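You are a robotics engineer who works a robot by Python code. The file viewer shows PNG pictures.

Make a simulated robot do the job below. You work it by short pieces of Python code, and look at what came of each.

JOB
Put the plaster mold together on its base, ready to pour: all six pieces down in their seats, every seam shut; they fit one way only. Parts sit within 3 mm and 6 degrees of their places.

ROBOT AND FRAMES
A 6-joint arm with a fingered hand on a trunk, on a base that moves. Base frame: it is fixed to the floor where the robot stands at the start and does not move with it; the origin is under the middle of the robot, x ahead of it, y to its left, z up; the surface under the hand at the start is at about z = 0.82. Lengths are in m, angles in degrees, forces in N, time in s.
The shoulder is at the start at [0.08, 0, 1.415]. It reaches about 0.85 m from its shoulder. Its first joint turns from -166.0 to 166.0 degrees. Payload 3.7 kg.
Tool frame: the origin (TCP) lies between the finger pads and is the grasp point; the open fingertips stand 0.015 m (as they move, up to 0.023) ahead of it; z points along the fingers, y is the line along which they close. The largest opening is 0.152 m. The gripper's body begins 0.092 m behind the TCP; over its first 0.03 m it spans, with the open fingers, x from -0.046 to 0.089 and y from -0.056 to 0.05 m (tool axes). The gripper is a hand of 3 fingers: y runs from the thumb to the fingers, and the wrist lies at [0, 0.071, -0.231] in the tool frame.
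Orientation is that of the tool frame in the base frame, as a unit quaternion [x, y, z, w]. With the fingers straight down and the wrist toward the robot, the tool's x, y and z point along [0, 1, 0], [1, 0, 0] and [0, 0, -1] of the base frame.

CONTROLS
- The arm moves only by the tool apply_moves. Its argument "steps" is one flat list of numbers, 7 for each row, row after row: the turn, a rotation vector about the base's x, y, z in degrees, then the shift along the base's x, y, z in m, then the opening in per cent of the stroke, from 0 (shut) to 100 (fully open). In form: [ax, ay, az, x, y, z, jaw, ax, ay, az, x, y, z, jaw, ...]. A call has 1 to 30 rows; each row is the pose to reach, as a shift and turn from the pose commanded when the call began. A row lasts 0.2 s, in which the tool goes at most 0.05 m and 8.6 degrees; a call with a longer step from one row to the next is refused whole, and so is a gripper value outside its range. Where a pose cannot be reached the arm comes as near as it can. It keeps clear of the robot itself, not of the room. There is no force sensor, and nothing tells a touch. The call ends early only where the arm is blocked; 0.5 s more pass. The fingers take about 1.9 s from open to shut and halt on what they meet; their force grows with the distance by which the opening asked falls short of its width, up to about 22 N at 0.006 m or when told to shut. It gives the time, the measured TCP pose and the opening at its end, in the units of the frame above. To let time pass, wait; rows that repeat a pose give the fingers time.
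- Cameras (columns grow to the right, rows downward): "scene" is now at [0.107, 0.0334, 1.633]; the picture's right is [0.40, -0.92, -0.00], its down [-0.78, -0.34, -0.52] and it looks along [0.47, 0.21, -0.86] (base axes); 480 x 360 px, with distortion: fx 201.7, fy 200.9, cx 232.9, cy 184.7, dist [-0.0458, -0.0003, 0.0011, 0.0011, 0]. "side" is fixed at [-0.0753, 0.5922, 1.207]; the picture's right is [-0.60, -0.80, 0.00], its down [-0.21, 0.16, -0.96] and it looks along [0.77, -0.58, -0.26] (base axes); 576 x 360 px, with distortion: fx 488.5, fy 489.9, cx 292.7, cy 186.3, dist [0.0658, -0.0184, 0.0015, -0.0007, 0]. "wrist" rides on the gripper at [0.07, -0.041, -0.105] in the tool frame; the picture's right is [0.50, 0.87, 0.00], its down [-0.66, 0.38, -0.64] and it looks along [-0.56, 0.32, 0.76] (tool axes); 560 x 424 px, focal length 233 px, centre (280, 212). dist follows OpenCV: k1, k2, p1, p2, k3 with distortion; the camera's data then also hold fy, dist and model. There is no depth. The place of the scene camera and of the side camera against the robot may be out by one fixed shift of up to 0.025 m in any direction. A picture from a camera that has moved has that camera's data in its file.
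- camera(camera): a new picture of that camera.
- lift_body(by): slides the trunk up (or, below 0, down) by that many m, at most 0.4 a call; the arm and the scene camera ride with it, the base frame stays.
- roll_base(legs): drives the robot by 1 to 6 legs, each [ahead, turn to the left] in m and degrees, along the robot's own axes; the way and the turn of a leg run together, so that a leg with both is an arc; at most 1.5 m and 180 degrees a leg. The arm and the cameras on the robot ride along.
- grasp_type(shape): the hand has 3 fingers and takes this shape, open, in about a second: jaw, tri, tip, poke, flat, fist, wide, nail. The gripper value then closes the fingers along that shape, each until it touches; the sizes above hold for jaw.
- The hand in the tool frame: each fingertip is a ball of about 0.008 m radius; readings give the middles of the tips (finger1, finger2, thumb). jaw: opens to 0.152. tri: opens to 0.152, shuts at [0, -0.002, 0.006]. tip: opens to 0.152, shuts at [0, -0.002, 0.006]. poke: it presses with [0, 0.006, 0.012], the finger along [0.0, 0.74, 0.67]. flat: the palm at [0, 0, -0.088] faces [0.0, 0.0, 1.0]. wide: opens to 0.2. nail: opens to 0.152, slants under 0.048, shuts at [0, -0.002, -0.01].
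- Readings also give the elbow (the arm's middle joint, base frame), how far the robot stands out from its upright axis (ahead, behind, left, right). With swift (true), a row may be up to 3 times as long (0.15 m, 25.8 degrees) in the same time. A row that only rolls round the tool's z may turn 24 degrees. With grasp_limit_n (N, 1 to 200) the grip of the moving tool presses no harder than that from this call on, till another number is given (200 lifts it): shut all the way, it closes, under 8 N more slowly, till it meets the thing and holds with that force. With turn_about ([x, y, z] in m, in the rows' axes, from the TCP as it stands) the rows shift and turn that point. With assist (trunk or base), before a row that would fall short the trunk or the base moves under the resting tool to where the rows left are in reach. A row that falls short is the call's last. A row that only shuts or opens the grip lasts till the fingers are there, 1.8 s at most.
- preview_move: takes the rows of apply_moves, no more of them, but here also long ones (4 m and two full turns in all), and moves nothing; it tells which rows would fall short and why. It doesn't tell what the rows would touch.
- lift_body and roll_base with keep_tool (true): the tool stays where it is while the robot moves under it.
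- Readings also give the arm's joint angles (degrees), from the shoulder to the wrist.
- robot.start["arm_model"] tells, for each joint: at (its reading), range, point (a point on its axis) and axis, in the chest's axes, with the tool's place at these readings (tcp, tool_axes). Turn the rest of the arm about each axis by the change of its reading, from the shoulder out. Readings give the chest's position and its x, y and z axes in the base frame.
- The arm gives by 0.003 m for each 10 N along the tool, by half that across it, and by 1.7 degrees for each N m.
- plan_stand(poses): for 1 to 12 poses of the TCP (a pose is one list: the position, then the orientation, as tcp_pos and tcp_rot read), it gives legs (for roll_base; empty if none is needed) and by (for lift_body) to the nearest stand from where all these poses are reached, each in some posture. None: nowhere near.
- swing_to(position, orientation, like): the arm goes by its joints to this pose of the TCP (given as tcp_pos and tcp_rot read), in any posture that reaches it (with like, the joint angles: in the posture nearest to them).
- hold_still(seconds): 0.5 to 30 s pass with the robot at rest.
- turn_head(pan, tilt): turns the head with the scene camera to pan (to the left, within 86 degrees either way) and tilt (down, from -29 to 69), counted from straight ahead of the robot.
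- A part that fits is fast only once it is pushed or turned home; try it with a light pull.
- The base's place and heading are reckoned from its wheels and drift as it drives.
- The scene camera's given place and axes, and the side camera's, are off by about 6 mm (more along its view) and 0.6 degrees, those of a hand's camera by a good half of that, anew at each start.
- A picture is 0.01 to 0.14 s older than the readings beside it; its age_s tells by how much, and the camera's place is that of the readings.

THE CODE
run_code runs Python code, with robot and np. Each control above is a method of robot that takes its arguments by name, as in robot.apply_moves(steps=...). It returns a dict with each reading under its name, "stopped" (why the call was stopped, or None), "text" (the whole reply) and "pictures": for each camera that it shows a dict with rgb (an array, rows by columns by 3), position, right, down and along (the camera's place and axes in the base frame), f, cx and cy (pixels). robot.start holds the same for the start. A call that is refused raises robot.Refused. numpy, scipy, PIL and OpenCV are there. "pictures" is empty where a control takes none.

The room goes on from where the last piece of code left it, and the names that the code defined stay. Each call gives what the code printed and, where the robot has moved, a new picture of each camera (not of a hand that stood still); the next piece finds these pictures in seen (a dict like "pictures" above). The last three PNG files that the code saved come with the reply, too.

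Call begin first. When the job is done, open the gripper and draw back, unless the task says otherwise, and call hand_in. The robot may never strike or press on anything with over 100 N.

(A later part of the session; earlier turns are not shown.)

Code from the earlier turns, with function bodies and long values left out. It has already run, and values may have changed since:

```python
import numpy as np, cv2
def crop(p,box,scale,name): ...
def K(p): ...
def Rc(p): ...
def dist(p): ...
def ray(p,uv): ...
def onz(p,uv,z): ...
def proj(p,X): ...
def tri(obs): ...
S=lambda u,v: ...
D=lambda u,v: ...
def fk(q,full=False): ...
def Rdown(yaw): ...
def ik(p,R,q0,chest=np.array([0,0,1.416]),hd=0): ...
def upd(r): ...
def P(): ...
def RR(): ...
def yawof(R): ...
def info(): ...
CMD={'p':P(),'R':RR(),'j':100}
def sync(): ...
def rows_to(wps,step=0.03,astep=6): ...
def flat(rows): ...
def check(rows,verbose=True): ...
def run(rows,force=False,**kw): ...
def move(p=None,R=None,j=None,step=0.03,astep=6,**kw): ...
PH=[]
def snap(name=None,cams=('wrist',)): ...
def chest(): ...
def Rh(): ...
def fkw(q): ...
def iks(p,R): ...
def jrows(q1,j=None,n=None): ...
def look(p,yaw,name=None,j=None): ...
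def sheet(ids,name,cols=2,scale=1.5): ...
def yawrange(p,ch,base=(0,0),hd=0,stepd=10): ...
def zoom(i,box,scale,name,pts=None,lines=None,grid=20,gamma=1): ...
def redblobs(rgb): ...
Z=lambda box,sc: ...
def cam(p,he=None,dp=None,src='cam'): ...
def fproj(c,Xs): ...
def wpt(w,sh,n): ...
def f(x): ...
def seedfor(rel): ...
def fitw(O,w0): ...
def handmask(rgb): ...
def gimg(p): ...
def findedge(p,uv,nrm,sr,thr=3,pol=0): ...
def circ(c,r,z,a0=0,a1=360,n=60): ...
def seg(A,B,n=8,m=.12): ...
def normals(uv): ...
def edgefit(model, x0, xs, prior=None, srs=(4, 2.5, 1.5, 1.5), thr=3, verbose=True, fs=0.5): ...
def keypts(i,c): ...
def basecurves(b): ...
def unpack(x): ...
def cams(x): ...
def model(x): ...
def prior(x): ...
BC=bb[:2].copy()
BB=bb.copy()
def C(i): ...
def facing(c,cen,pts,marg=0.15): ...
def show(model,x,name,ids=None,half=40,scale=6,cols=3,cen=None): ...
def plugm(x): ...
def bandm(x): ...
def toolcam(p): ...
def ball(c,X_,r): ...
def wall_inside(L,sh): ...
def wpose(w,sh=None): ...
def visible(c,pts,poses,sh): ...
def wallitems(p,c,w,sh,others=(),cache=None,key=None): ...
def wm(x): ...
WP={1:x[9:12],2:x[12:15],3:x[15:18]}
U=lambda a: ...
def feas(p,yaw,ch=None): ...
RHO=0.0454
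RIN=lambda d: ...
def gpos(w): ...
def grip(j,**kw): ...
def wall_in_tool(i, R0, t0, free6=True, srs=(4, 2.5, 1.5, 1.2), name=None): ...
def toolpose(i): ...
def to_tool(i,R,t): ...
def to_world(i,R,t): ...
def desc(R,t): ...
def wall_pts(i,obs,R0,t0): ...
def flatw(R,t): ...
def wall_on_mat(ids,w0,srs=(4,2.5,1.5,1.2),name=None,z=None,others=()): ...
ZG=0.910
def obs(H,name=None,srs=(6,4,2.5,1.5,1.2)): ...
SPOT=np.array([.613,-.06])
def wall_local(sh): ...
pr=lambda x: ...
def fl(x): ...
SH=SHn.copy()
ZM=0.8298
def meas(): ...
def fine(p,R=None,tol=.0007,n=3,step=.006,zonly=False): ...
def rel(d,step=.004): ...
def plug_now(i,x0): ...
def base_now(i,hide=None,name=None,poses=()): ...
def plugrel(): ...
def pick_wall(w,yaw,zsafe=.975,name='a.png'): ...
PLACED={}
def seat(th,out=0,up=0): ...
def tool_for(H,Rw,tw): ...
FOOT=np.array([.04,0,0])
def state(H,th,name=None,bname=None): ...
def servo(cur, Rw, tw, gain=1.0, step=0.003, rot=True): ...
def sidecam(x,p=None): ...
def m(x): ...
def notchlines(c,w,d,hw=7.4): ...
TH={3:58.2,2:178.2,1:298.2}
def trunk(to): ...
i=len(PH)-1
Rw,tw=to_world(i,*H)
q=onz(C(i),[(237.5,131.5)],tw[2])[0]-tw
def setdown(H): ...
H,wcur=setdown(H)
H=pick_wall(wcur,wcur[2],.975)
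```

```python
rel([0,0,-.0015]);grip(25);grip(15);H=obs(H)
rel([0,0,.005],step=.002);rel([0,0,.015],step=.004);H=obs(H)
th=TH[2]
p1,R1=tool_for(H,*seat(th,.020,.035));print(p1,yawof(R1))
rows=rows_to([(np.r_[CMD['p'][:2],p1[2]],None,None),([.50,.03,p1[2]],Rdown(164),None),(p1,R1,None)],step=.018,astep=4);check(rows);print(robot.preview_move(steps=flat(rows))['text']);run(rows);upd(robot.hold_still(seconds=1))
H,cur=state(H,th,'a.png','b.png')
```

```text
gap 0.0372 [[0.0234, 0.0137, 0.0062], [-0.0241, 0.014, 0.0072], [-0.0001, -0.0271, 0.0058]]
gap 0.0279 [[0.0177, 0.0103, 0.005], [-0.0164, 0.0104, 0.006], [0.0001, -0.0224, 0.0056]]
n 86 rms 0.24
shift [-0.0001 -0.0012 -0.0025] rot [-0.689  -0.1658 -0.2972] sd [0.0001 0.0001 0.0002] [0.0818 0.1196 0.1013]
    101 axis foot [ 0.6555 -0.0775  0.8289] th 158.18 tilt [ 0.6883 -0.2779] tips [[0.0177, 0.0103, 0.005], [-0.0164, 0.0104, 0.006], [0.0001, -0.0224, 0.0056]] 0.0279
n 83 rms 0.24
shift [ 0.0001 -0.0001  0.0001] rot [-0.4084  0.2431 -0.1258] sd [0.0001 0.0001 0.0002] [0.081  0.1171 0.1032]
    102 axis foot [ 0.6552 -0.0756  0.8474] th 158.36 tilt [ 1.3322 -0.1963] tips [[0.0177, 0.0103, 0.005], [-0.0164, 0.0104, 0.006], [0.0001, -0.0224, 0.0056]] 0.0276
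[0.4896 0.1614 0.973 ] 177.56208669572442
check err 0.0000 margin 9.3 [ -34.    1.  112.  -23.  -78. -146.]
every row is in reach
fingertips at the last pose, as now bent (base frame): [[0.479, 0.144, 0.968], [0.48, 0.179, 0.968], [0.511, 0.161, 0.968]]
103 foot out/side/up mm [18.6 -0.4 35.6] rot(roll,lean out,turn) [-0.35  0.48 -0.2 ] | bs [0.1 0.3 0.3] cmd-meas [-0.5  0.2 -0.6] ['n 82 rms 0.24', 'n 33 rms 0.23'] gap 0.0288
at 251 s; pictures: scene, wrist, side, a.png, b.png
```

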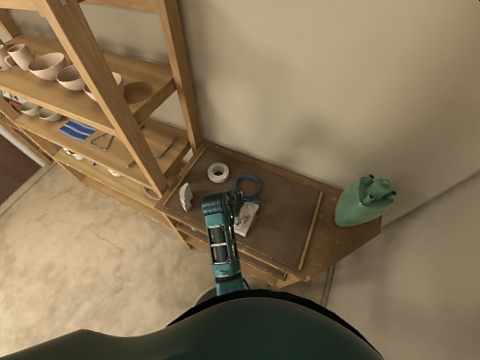

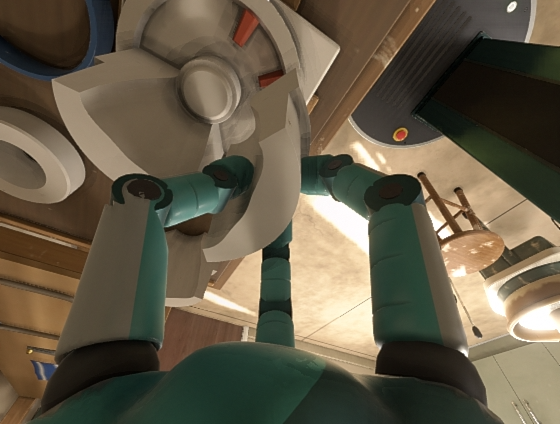

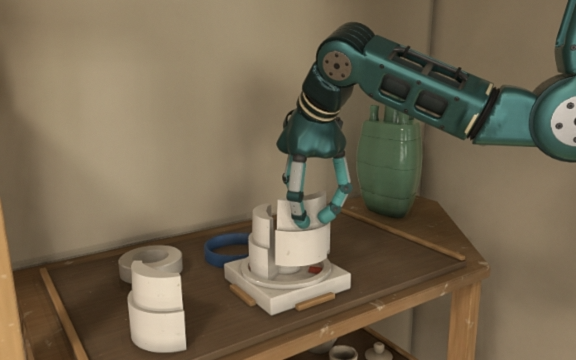

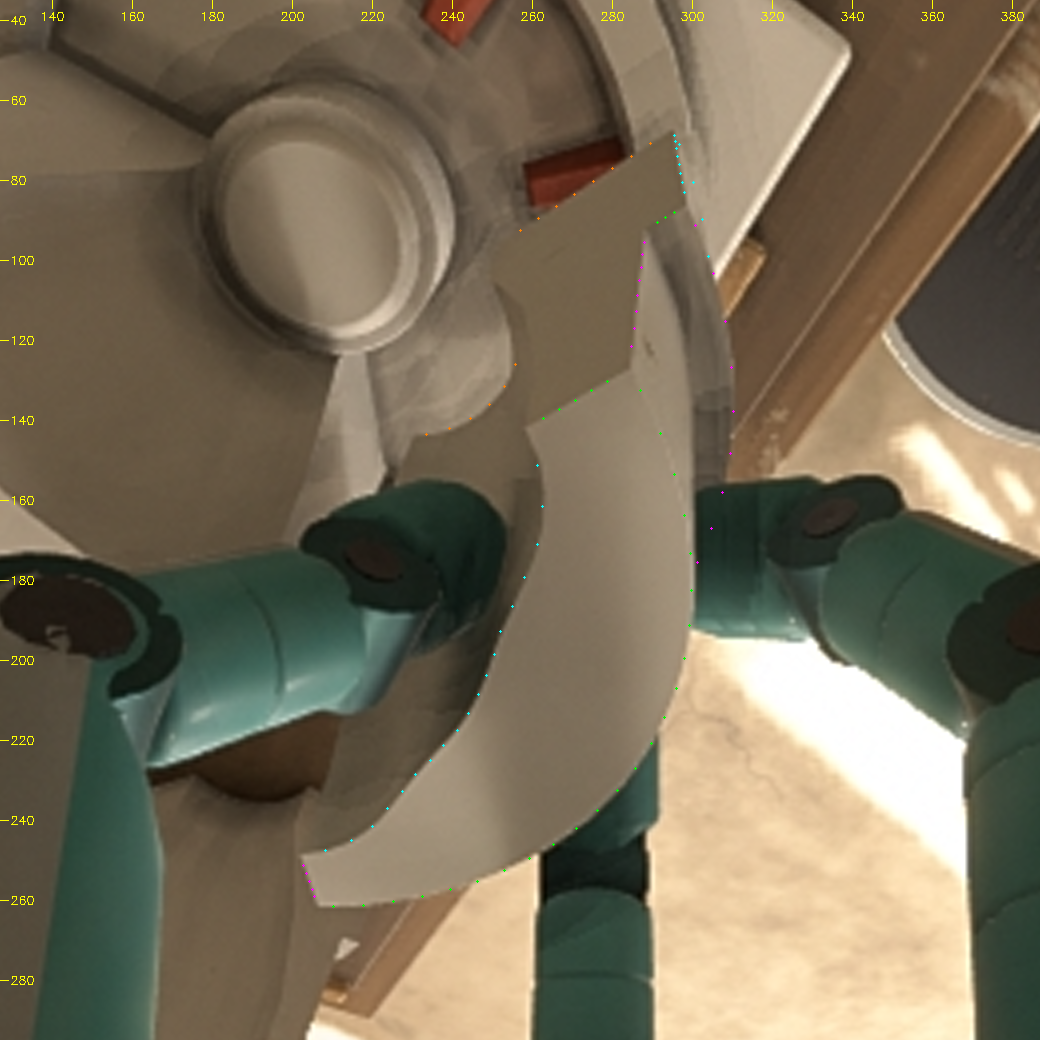

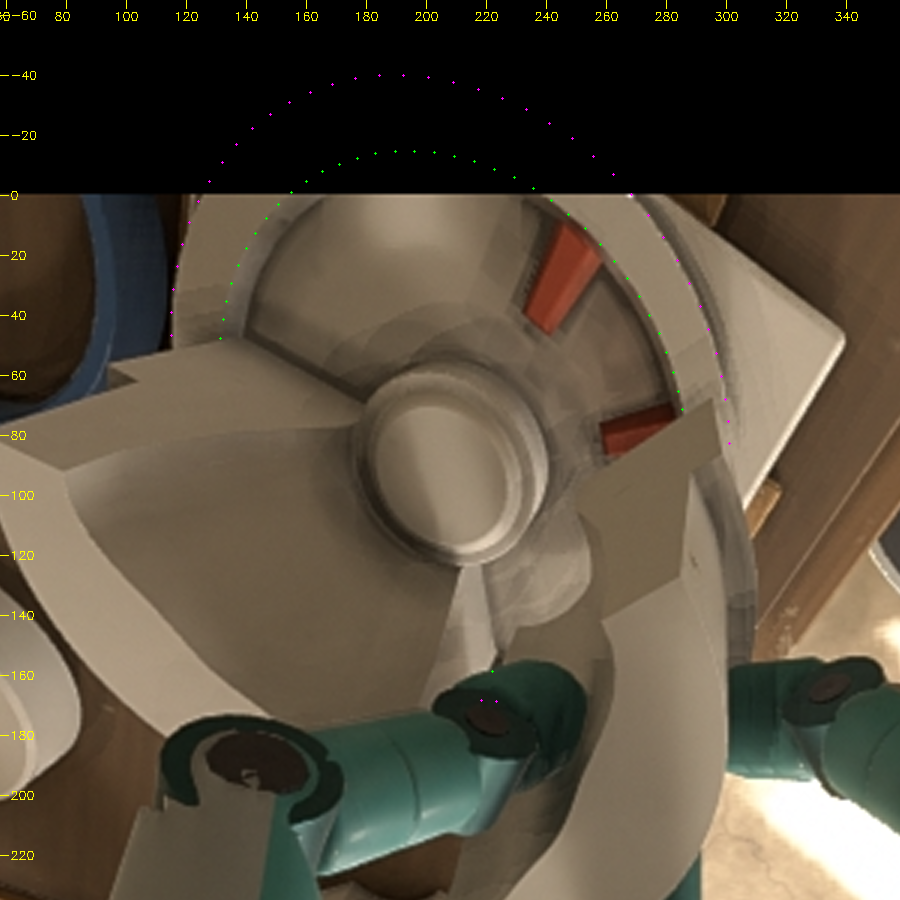

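```python
def base_now(i,hide=None,name=None,poses=()):
    c=C(i);cv=[circ(BC,BB[2],BB[4],n=90),circ(BC,BB[3],BB[4],n=90)]
    for R,t in PLACED.values(): cv+=[L@R.T+t for k,L in enumerate(wall_local(SH)) if k!=3]
    vis=[(visible(c,q,poses,SH) if poses else np.ones(len(q),bool))&(hide(fproj(c,q)) if (hide and k<2) else True) for k,q in enumerate(cv)]
    m=lambda x:[(PH[i],fproj(c,q+x),v) for q,v in zip(cv,vis)]
    x,sd_=edgefit(m,np.zeros(3),[.001]*3,prior=lambda x:x/.0006*.5,srs=(2.5,1.5,1.2));print('base shift mm',np.round(x*1000,2),np.round(sd_*1000,2))
    if name: show(m,x,name,half=150,scale=3,cols=1)
    return x
servo(cur,*seat(th,.006,.014),step=.005);H,cur=state(H,th)
servo(cur,*seat(th,.002,.011),gain=.9);H,cur=state(H,th)
servo(cur,*seat(th,.0008,.009),gain=.7);H,cur=state(H,th,'a.png','b.png')
```

```text
104 foot out/side/up mm [ 7.  -0.8 14.1] rot(roll,lean out,turn) [-0.23 -0.08 -0.3 ] | bs [0.5 0.2 0.1] cmd-meas [ 0.9 -0.2 -0.8] ['n 81 rms 0.22', 'n 105 rms 0.27'] gap 0.0287
105 foot out/side/up mm [ 1.4  0.1 10.6] rot(roll,lean out,turn) [0.32 0.17 0.27] | bs [-0.4  0.3  1.1] cmd-meas [ 0.2 -0.4 -0.4] ['n 85 rms 0.25', 'n 110 rms 0.26'] gap 0.0289
106 foot out/side/up mm [0.6 0.3 9. ] rot(roll,lean out,turn) [0.4  0.32 0.2 ] | bs [ 0.3 -0.2  0.1] cmd-meas [ 0.3 -0.6 -0.4] ['n 85 rms 0.25', 'n 112 rms 0.24'] gap 0.0289
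at 255 s; pictures: scene, wrist, side, a.png, b.png
```

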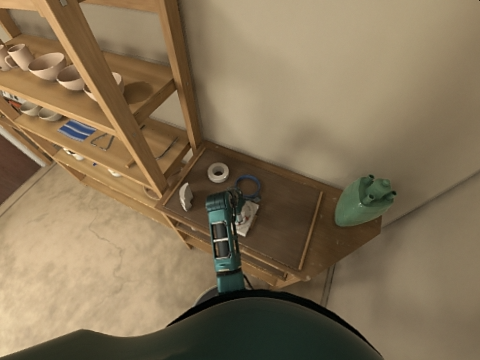

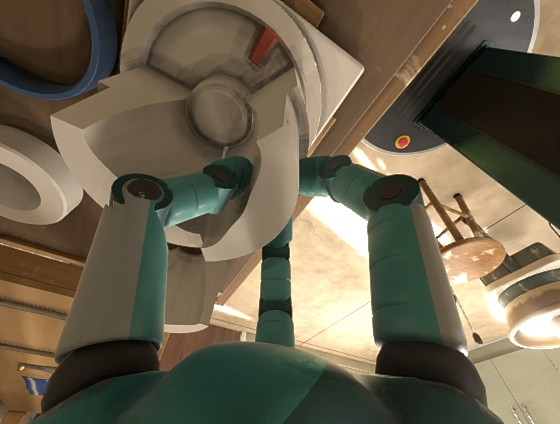

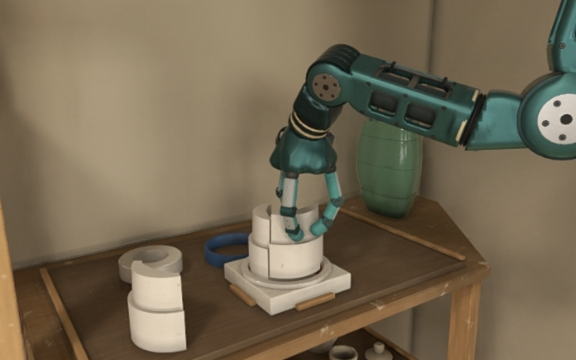

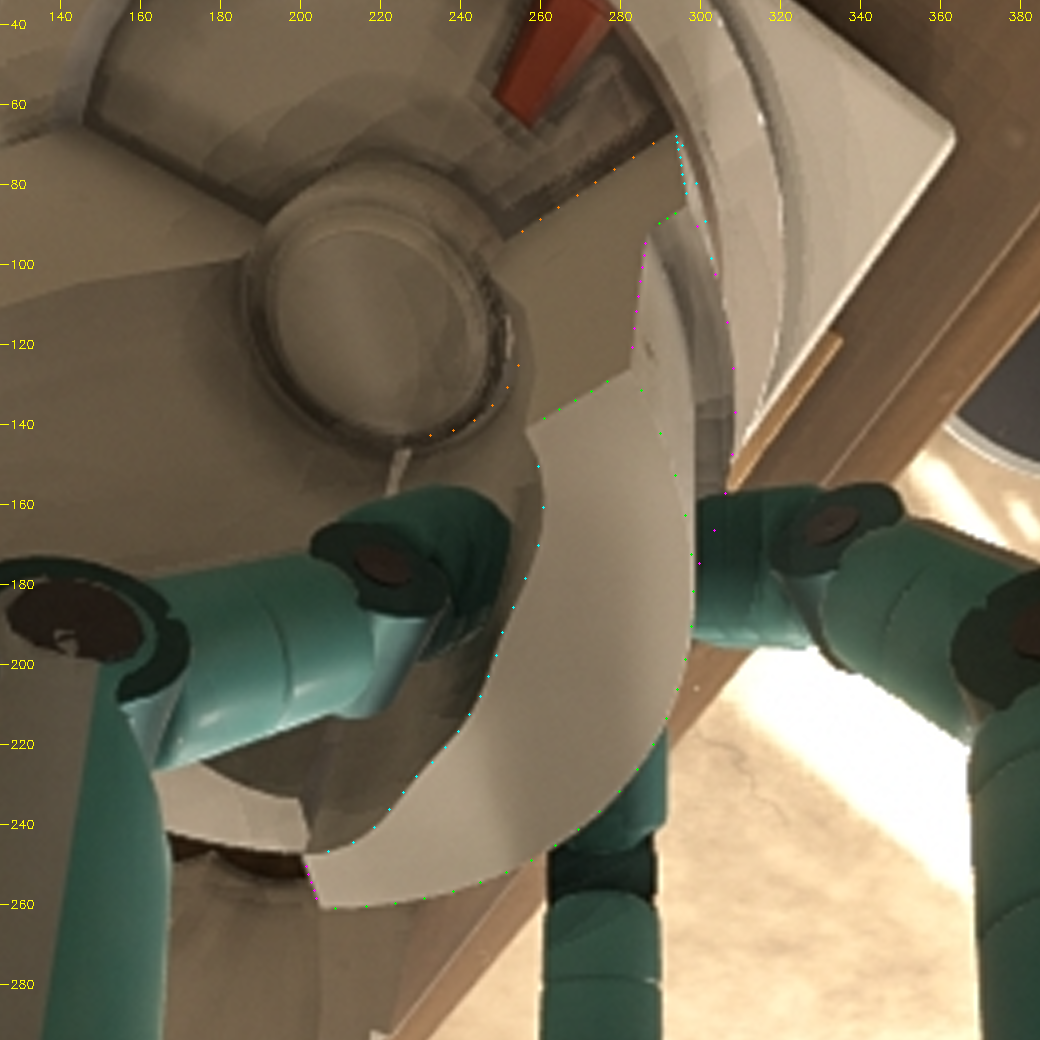

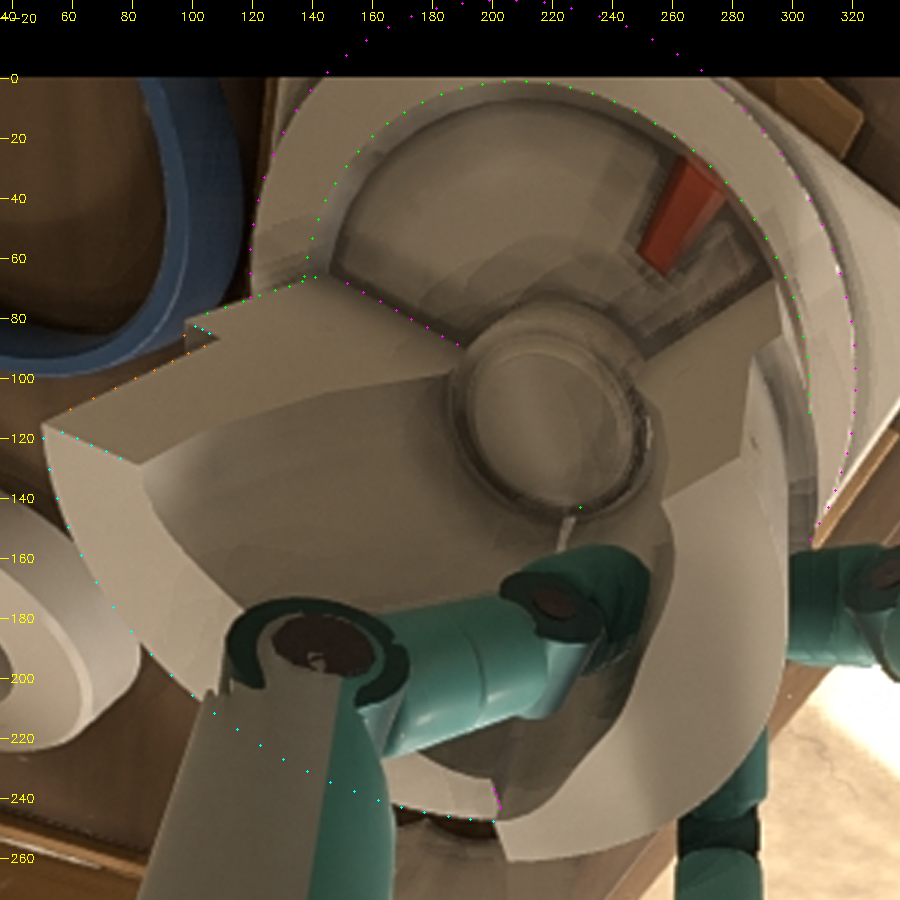

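```python
servo(cur,*seat(th,.0007,.004),gain=.5,step=.002);H,cur=state(H,th)
servo(cur,*seat(th,.0007,-.0003),gain=.5,step=.002);H,cur=state(H,th)
rel([0,0,-.0015]);H,cur=state(H,th,'a.png')
```

```text
107 foot out/side/up mm [0.1 1.2 4.2] rot(roll,lean out,turn) [ 0.21  0.24 -0.11] | bs [0.2 0.8 0. ] cmd-meas [ 0.2  0.4 -0.6] ['n 83 rms 0.22', 'n 118 rms 0.25'] gap 0.0289
108 foot out/side/up mm [ 0.3  0.6 -0.1] rot(roll,lean out,turn) [-0.23  0.34  0.15] | bs [-0.   0.8 -0.3] cmd-meas [ 0.6  0.8 -0.9] ['n 86 rms 0.25', 'n 117 rms 0.26'] gap 0.0289
109 foot out/side/up mm [ 0.1  0.1 -1. ] rot(roll,lean out,turn) [-0.35  0.35  0.42] | bs [ 0.1  0.3 -0.6] cmd-meas [ 0.5  0.6 -1.5] ['n 85 rms 0.22', 'n 116 rms 0.26'] gap 0.0289
at 260 s; pictures: scene, wrist, side, a.png
```

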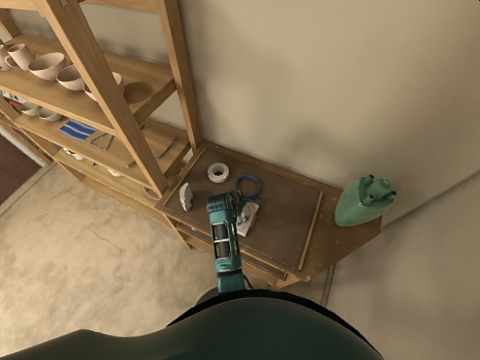

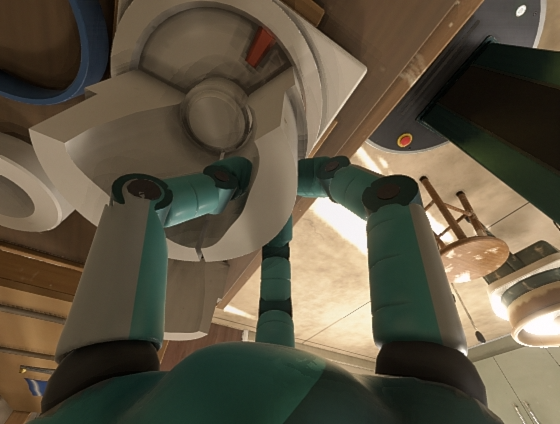

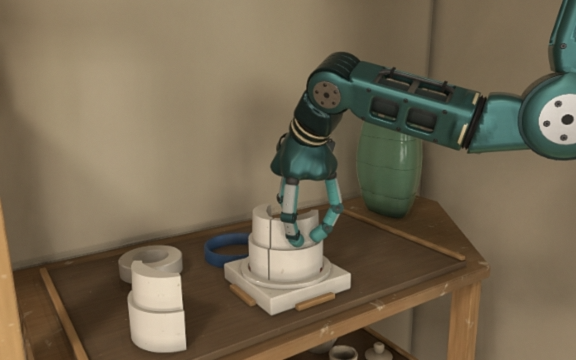

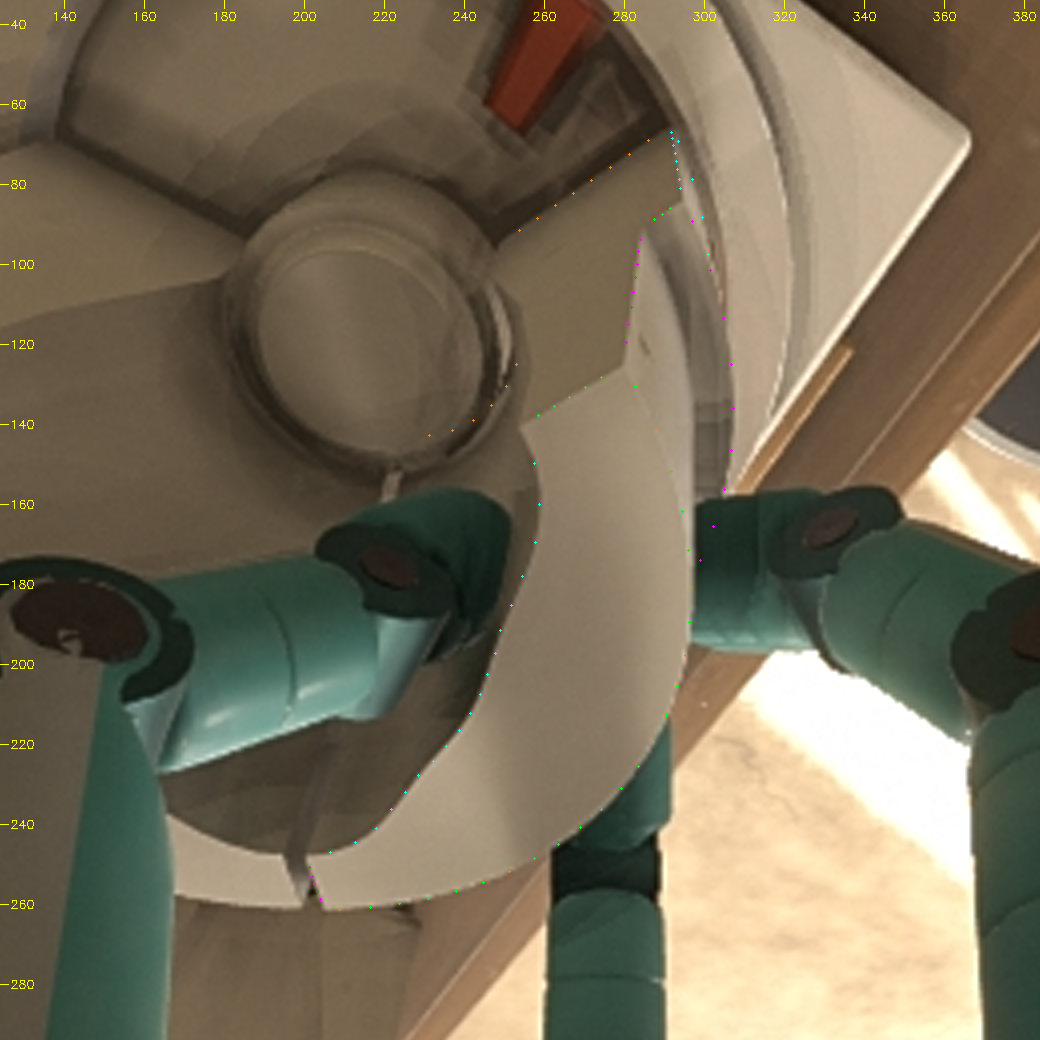

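```python
grip(21);H,cur=state(H,th);grip(32);H,cur=state(H,th)
move(CMD['p']+[0,0,.06],step=.012);upd(robot.hold_still(seconds=.5));i=snap()[0]
H,cur=state(to_tool(i,*cur),th,'a.png');PLACED[2]=cur
g=gpos(WP[1])
for dy in (-12,-10,-8,-6):
    gg=WP[1][:2]+RHO*U(WP[1][2]+dy);print(dy,gg,[feas([*gg,z],WP[1][2]+120+dy) for z in (ZG,.95,1.0)])
```

```text
gap 0.0313 [[0.0168, 0.0097, 0.0044], [-0.0171, 0.0099, 0.0055], [0.0003, -0.0245, 0.0061]]
110 foot out/side/up mm [-0.   0.3 -0.9] rot(roll,lean out,turn) [-0.08  0.12  0.25] | bs [ 0.1  0.3 -0.6] cmd-meas [ 0.8  0.5 -1.6] ['n 83 rms 0.24', 'n 115 rms 0.27'] gap 0.0313
gap 0.0486 [[0.0279, 0.017, 0.0063], [-0.028, 0.0153, 0.0067], [0.0001, -0.0329, 0.0063]]
111 foot out/side/up mm [-0.1  0.1 -0.9] rot(roll,lean out,turn) [-0.21  0.18  0.23] | bs [ 0.1  0.3 -0.6] cmd-meas [ 0.6  0.5 -1.4] ['n 89 rms 0.23', 'n 118 rms 0.26'] gap 0.0486
113 foot out/side/up mm [-0.   0.1 -1.3] rot(roll,lean out,turn) [-0.11  0.07  0.32] | bs [-0.5  0.6  0.2] cmd-meas [ 1.6  1.  -1. ] ['n 91 rms 0.27', 'n 122 rms 0.26'] gap 0.0486
-12 [0.5323 0.4071] ['  34  47  -43 -161', '  32  59  -53 -164', '  32  70  -64 -166']
-10 [0.5307 0.4069] ['  34  48  -43 -165', '  32  60  -53 -167', '  32  71  -63 -169']
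-8 [0.5291 0.4066] ['  33  48  -43 -168', '  31  60  -53 -170', '  31  71  -63 -171']
-6 [0.5276 0.4062] ['  33  49  -43 -171', '       --        ', '       --        ']
at 265 s; pictures: scene, wrist, side, a.png
```

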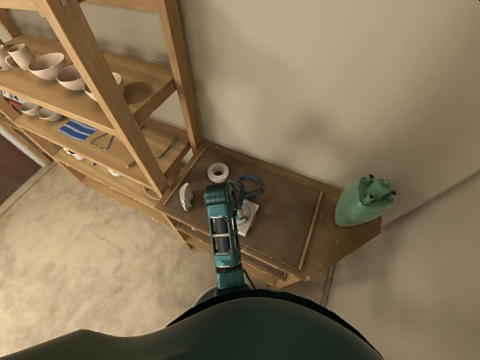

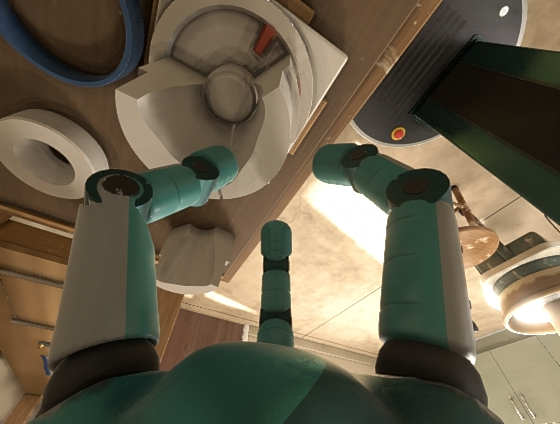

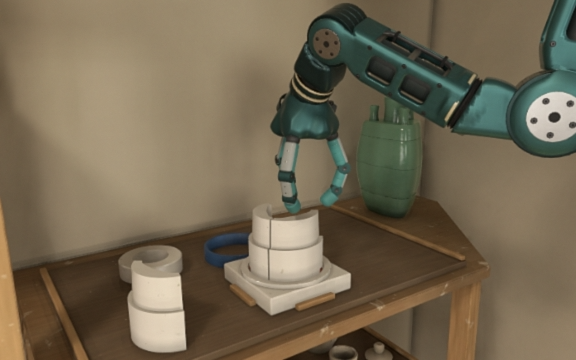

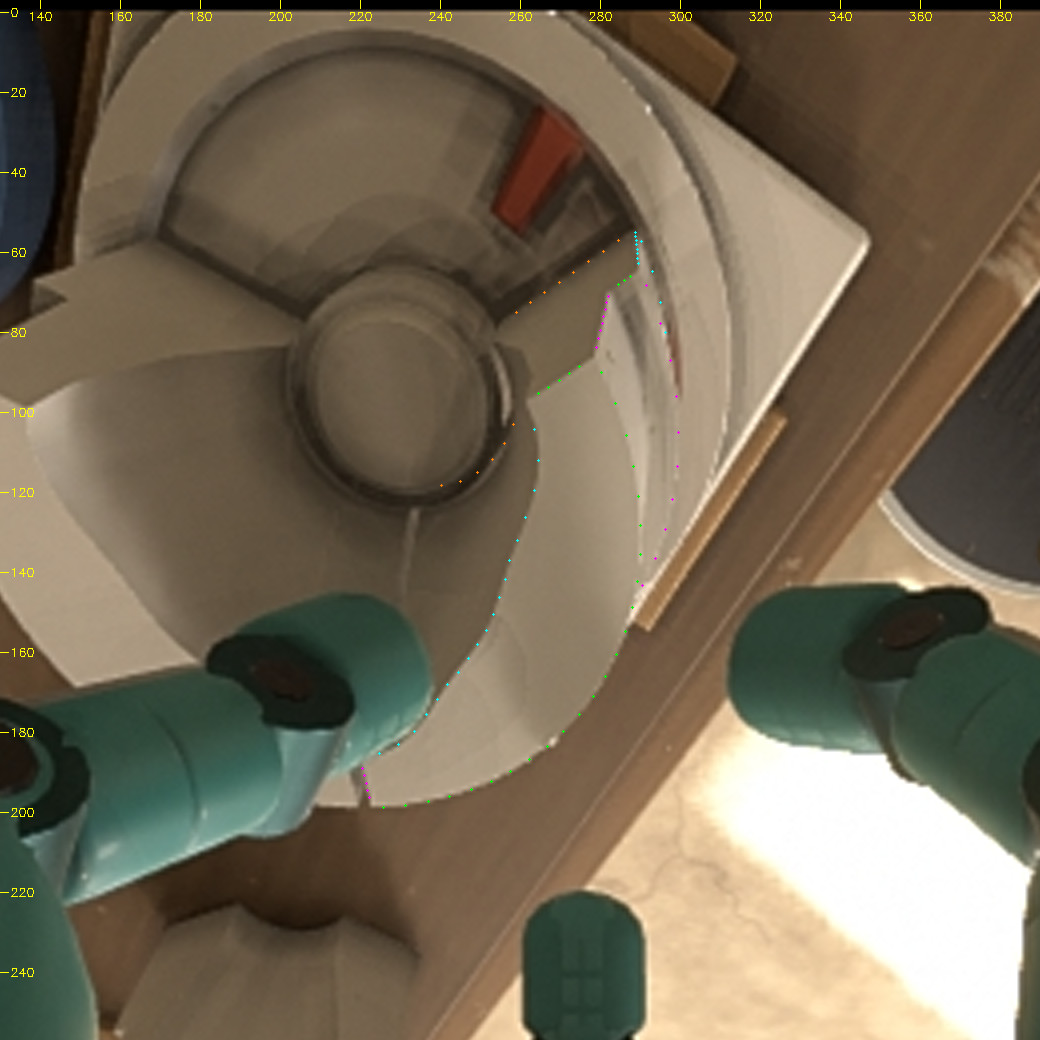

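```python
def pick_wall(w,yaw,zsafe=.975,name='a.png',dy=0):
    gp=lambda w:w[:2]+RHO*U(w[2]+dy)
    g=gp(w);move([*g,zsafe],yaw,36);move([*g,.945],step=.02);upd(robot.hold_still(seconds=.5))
    i=snap()[0];w=wall_on_mat([i],w,srs=(5,3,1.5,1.2));Rt,tp=toolpose(i);g=gp(w)
    yaw2=w[2]+dy+120*round((yaw-w[2]-dy)/120)
    move([*(g+(CMD['p']-tp)[:2]*.5),ZG],yaw2,step=.012);upd(robot.hold_still(seconds=.5));info()
    i=snap()[0];H=wall_in_tool(i,*to_tool(i,*wpose(w)),name=name);print(desc(*to_world(i,*H)));print('grip point in tool',H[0]@[*(RHO*U(dy)),.08]+H[1])
    return H
move(CMD['p']+[0,0,.01]);move([.52,.30,1.0],200)
H=pick_wall(WP[1],WP[1][2]+110,.975,dy=-10)
```

```text
n 75 rms 0.23
wall [  0.539    0.3612 109.7883   0.8294] [0.0001 0.0001 0.1355 0.0003]
t 271.3 tcp [0.5312 0.407  0.9104] yaw -140.21 z [-0.0018  0.0008 -1.    ] gap 0.053 q [-49.5, 34.2, 0.0, 47.8, -9.1, -42.9, -165.7] chest [0.0894, -0.0003, 1.4741]
n 85 rms 0.22
shift [-0.0005 -0.0009  0.0007] rot [-0.0503  0.0288 -0.0484] sd [0.0001 0.0001 0.0002] [0.1215 0.0854 0.1182]
axis foot [0.5394 0.3621 0.8291] th 109.84 tilt [0.0202 0.0542]
grip point in tool [-0.0006  0.0001  0.0016]
at 271 s; pictures: scene, wrist, side, a.png
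```

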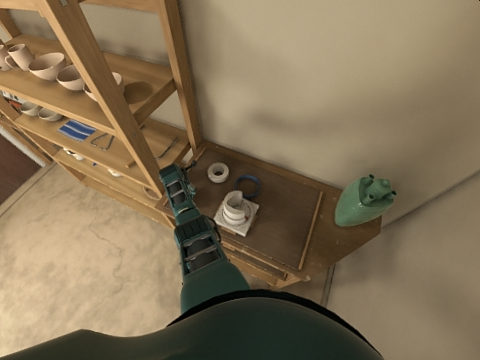

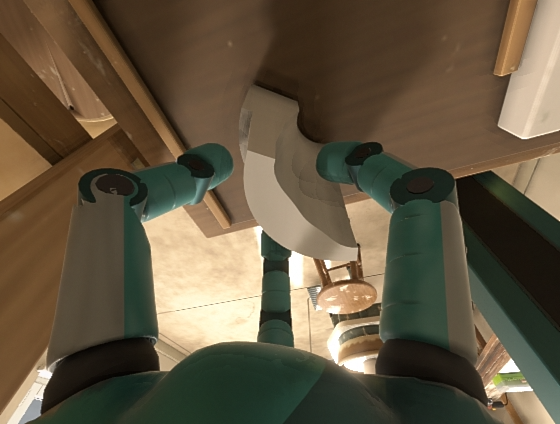

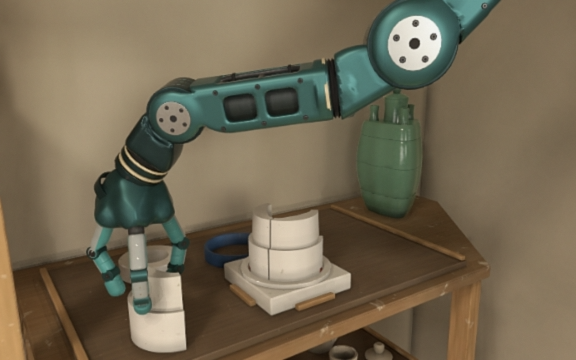

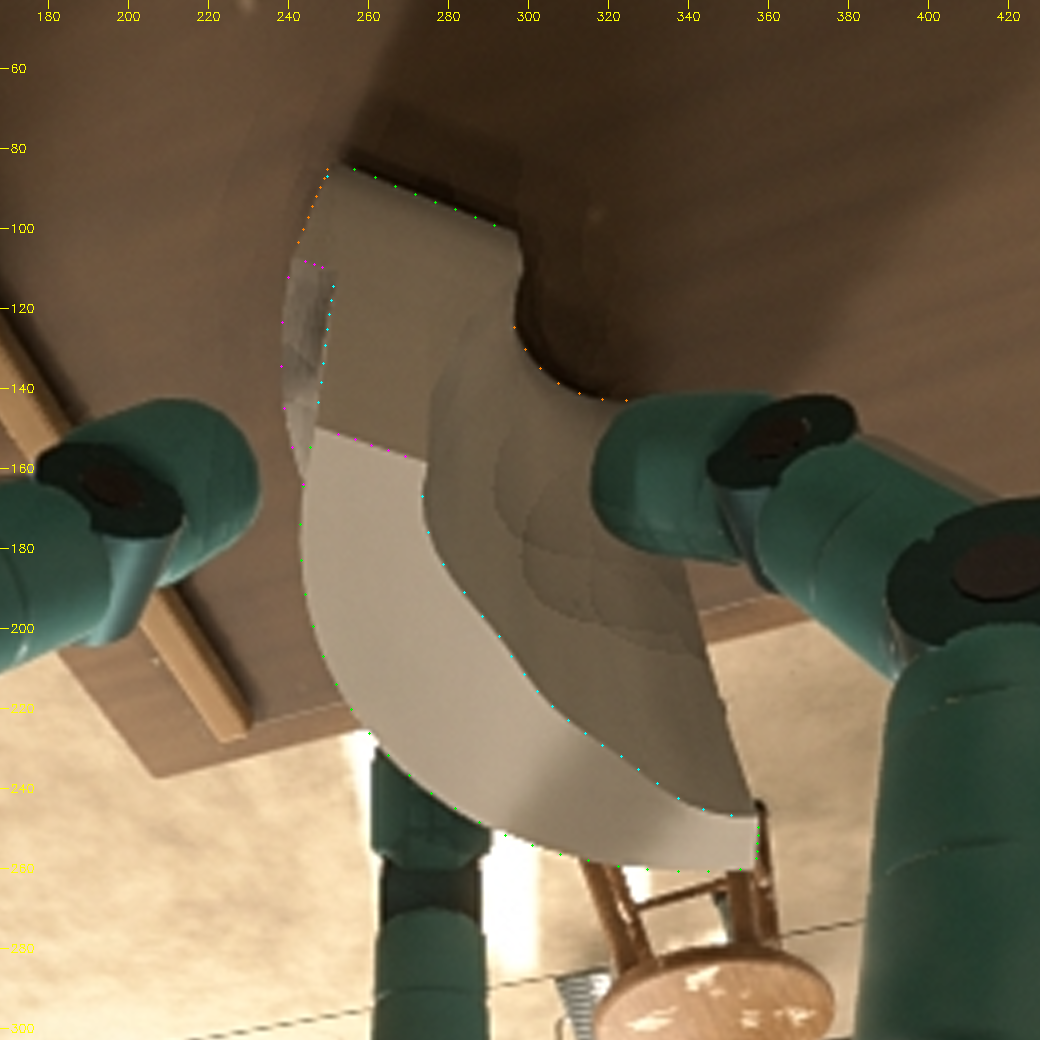

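```python
rel([0,0,-.001]);grip(25);grip(15);H=obs(H)
rel([0,0,.005],step=.002);H=obs(H);rel([0,0,.012],step=.004);upd(robot.hold_still(seconds=1.5));H=obs(H,'a.png')
```

```text
gap 0.0373 [[0.0233, 0.0147, 0.0059], [-0.0247, 0.0141, 0.0057], [0.0003, -0.0273, 0.0064]]
gap 0.0276 [[0.0205, 0.0124, 0.0068], [-0.0158, 0.0084, 0.0049], [-0.0003, -0.0183, 0.0046]]
n 78 rms 0.26
shift [ 0.0022  0.0003 -0.0017] rot [ 0.1325 -0.5358  1.2081] sd [0.0001 0.0001 0.0002] [0.1395 0.0843 0.1309]
    116 axis foot [0.538  0.36   0.8289] th 108.69 tilt [ 0.307  -0.3581] tips [[0.0205, 0.0124, 0.0068], [-0.0158, 0.0084, 0.0049], [-0.0003, -0.0183, 0.0046]] 0.0276
n 80 rms 0.24
shift [0.0001 0.0003 0.0008] rot [ 1.1012 -0.2662  0.1765] sd [0.0001 0.0001 0.0002] [0.1312 0.0814 0.1297]
    117 axis foot [0.5385 0.3623 0.832 ] th 108.40 tilt [-0.3795 -1.4221] tips [[0.0205, 0.0124, 0.0068], [-0.0158, 0.0084, 0.0049], [0.0003, -0.0183, 0.0031]] 0.0274
n 82 rms 0.25
shift [ 0.     -0.0003 -0.0007] rot [-1.2552  0.7903 -0.1478] sd [0.0001 0.0001 0.0002] [0.1253 0.0838 0.1317]
    118 axis foot [0.5392 0.3596 0.8455] th 108.61 tilt [ 0.0675 -0.0621] tips [[0.0204, 0.012, 0.0051], [-0.0158, 0.0084, 0.0049], [-0.0008, -0.0179, 0.0045]] 0.0273
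at 280 s; pictures: scene, wrist, side, a.png
```

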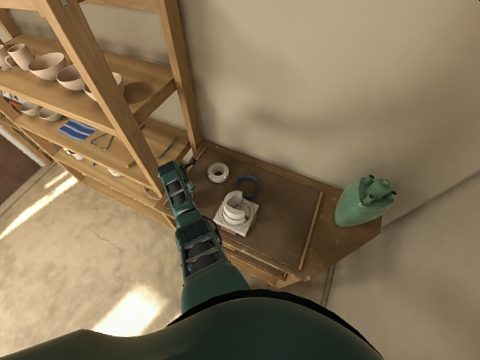

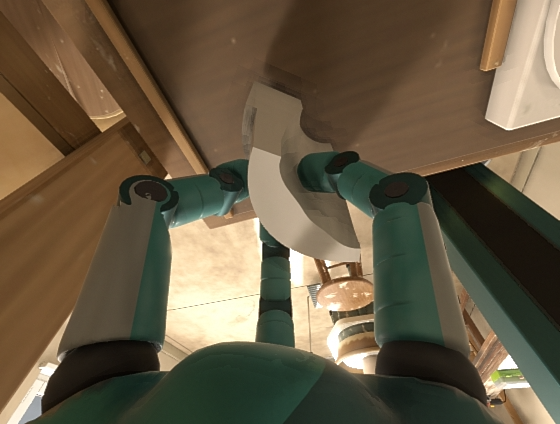

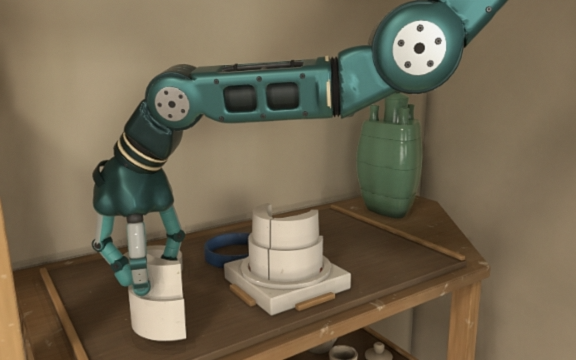

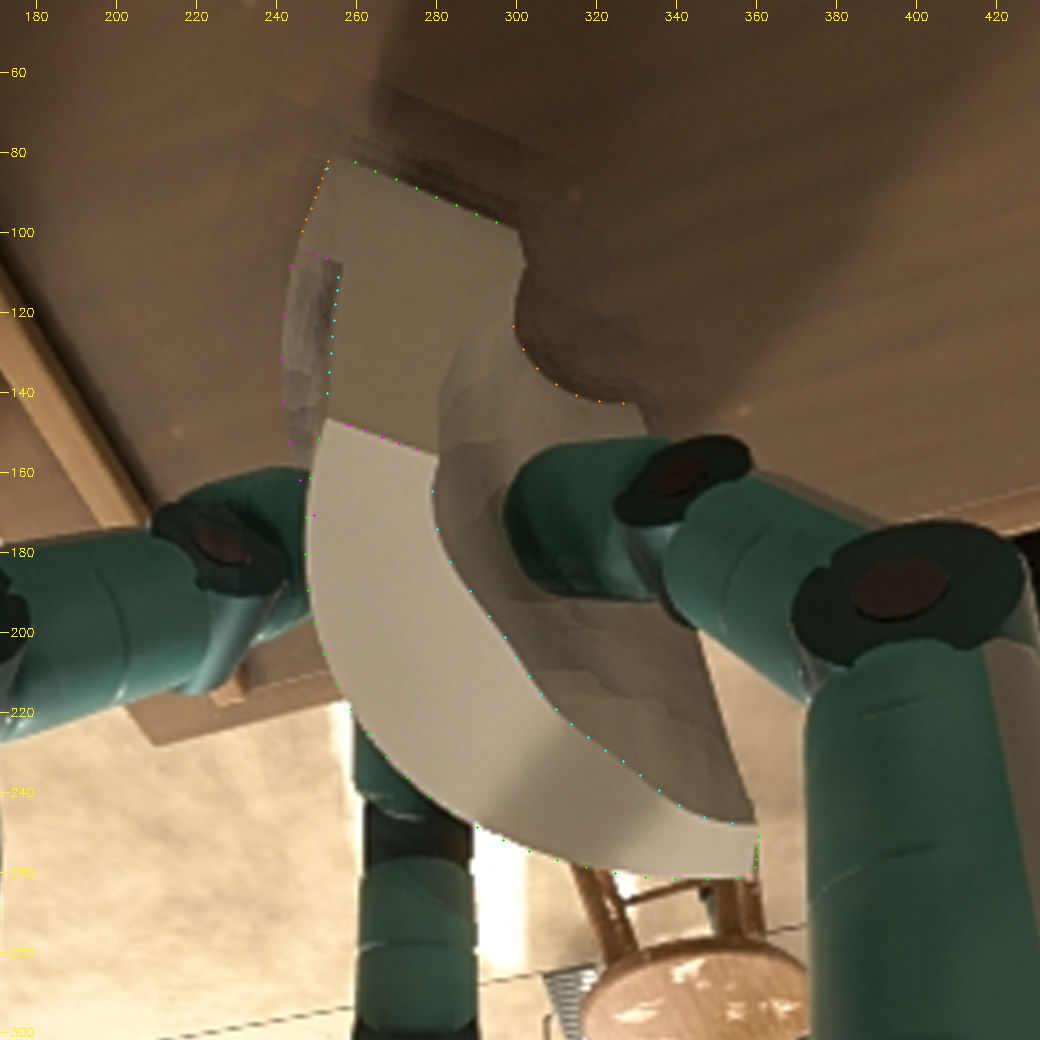

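```python
z=.99
rows=rows_to([([.535,.40,z],Rdown(212),None),([.57,.36,z],Rdown(190),None),([.68,.27,z],Rdown(168),None),([.703,.16,z],Rdown(158),None),([.68,.04,z],Rdown(145),None),([*SPOT,.96],Rdown(125),None),([*SPOT,.922],Rdown(100),None)],step=.018,astep=4)
check(rows);run(rows);upd(robot.hold_still(seconds=.5));H=obs(H)
print([feas([*SPOT,zz_],y) for y in (30,32) for zz_ in (.91,.92)])
```

```text
check err 0.0000 margin 7.1 [ -1.  23.  70. -40. -87. -99.]
n 81 rms 0.19
shift [-0.0002 -0.      0.0004] rot [0.399  0.4029 0.1948] sd [0.0001 0.0001 0.0002] [0.1284 0.0826 0.1203]
    119 axis foot [ 0.5703 -0.0444  0.8415] th 348.71 tilt [-0.0796  0.8994] tips [[0.0204, 0.012, 0.0051], [-0.0158, 0.0084, 0.0049], [-0.0008, -0.0179, 0.0045]] 0.0271
['  46  23 -104  -31', '  43  31 -109  -33', '  45  25 -104  -33', '  42  33 -109  -35']
at 290 s; pictures: scene, wrist, side
```

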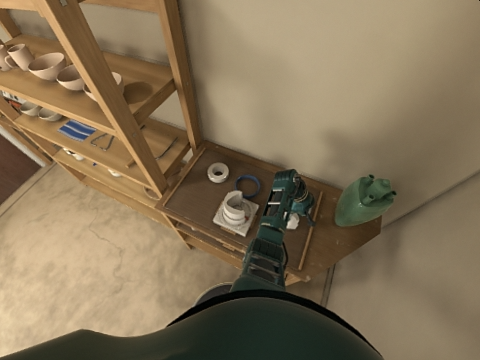

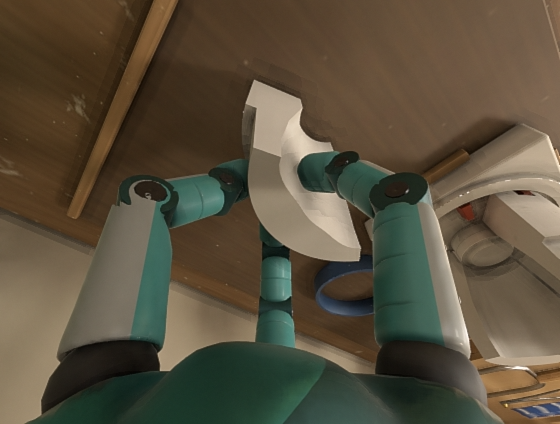

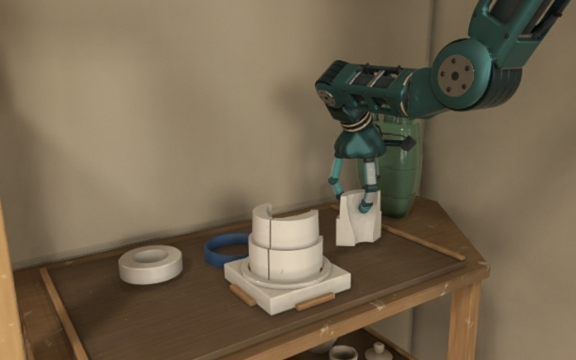

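```python
SP2=np.array([.610,-.058])
rows=rows_to([([*SP2,.919],Rdown(31),None)],step=.012,astep=5);check(rows);run(rows);upd(robot.hold_still(seconds=.5));H=obs(H)
H,wcur=setdown(H);grip(100)
move([*SP2,.915],31);move([*SP2,.935],70);move([*SP2,.96],100);move([*SP2,.975],130);move([*SP2,.975],158)
i=look([*gpos(wcur)+[0,-.02],.96],158)
WP[1]=wall_on_mat([i],wcur);print([feas([*gpos(WP[1]),zz_],WP[1][2]-120) for zz_ in (.91,.975)])
zoom(i,(190,70,360,240),6,'b.png',lines=[it[1][it[2]] for it in wallitems(PH[i],C(i),WP[1],SH)]+notchlines(C(i),WP[1],-38.1))
```

```text
check err 0.0000 margin 4.7 [   2.   42.   35.  -22. -110.  -35.]
n 80 rms 0.17
shift [-0.     -0.      0.0002] rot [0.0649 0.0191 0.0112] sd [0.0001 0.0001 0.0002] [0.1301 0.0817 0.1192]
    120 axis foot [ 0.6079 -0.0106  0.8379] th 279.36 tilt [0.8837 0.0801] tips [[0.0204, 0.012, 0.0051], [-0.0158, 0.0084, 0.0049], [-0.0008, -0.0179, 0.0045]] 0.0271
n 80 rms 0.18
shift [-0. -0.  0.] rot [-0.0519  0.0076 -0.0341] sd [0.0001 0.0001 0.0002] [0.1323 0.0818 0.1207]
    122 axis foot [ 0.6093 -0.0109  0.8305] th 279.50 tilt [0.9022 0.0695] tips [[0.0204, 0.012, 0.0051], [-0.0158, 0.0084, 0.0049], [-0.0008, -0.0179, 0.0045]] 0.0271
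gap 0.0312 [[0.0238, 0.0129, 0.0062], [-0.0181, 0.0101, 0.0043], [0.0002, -0.021, 0.0052]]
gap 0.0546 [[0.0305, 0.0187, 0.0054], [-0.0299, 0.0175, 0.0061], [-0.0002, -0.0358, 0.0061]]
n 87 rms 0.17
shift [0.0006 0.0005 0.0015] rot [-0.6935 -0.3382  0.0584] sd [0.0001 0.0001 0.0002] [0.1147 0.0824 0.1136]
    123 axis foot [ 0.6105 -0.0099  0.8288] th 279.44 tilt [ 0.0996 -0.0418] tips [[0.0305, 0.0187, 0.0054], [-0.0299, 0.0175, 0.0061], [-0.0002, -0.0358, 0.0061]] 0.0546
gap 0.1503 [[0.0731, 0.0426, 0.0056], [-0.073, 0.0422, 0.0059], [0.0001, -0.0844, 0.0061]]
124 None [ 0.6169 -0.0731  0.9603] 157.98
n 105 rms 0.20
wall [  0.6097  -0.009  279.4484   0.8289] [0.0001 0.0002 0.2105 0.0003]
['  14  80  -56 -160', '  15  93  -70 -163']
at 309 s; pictures: scene, wrist, side, b.png
```

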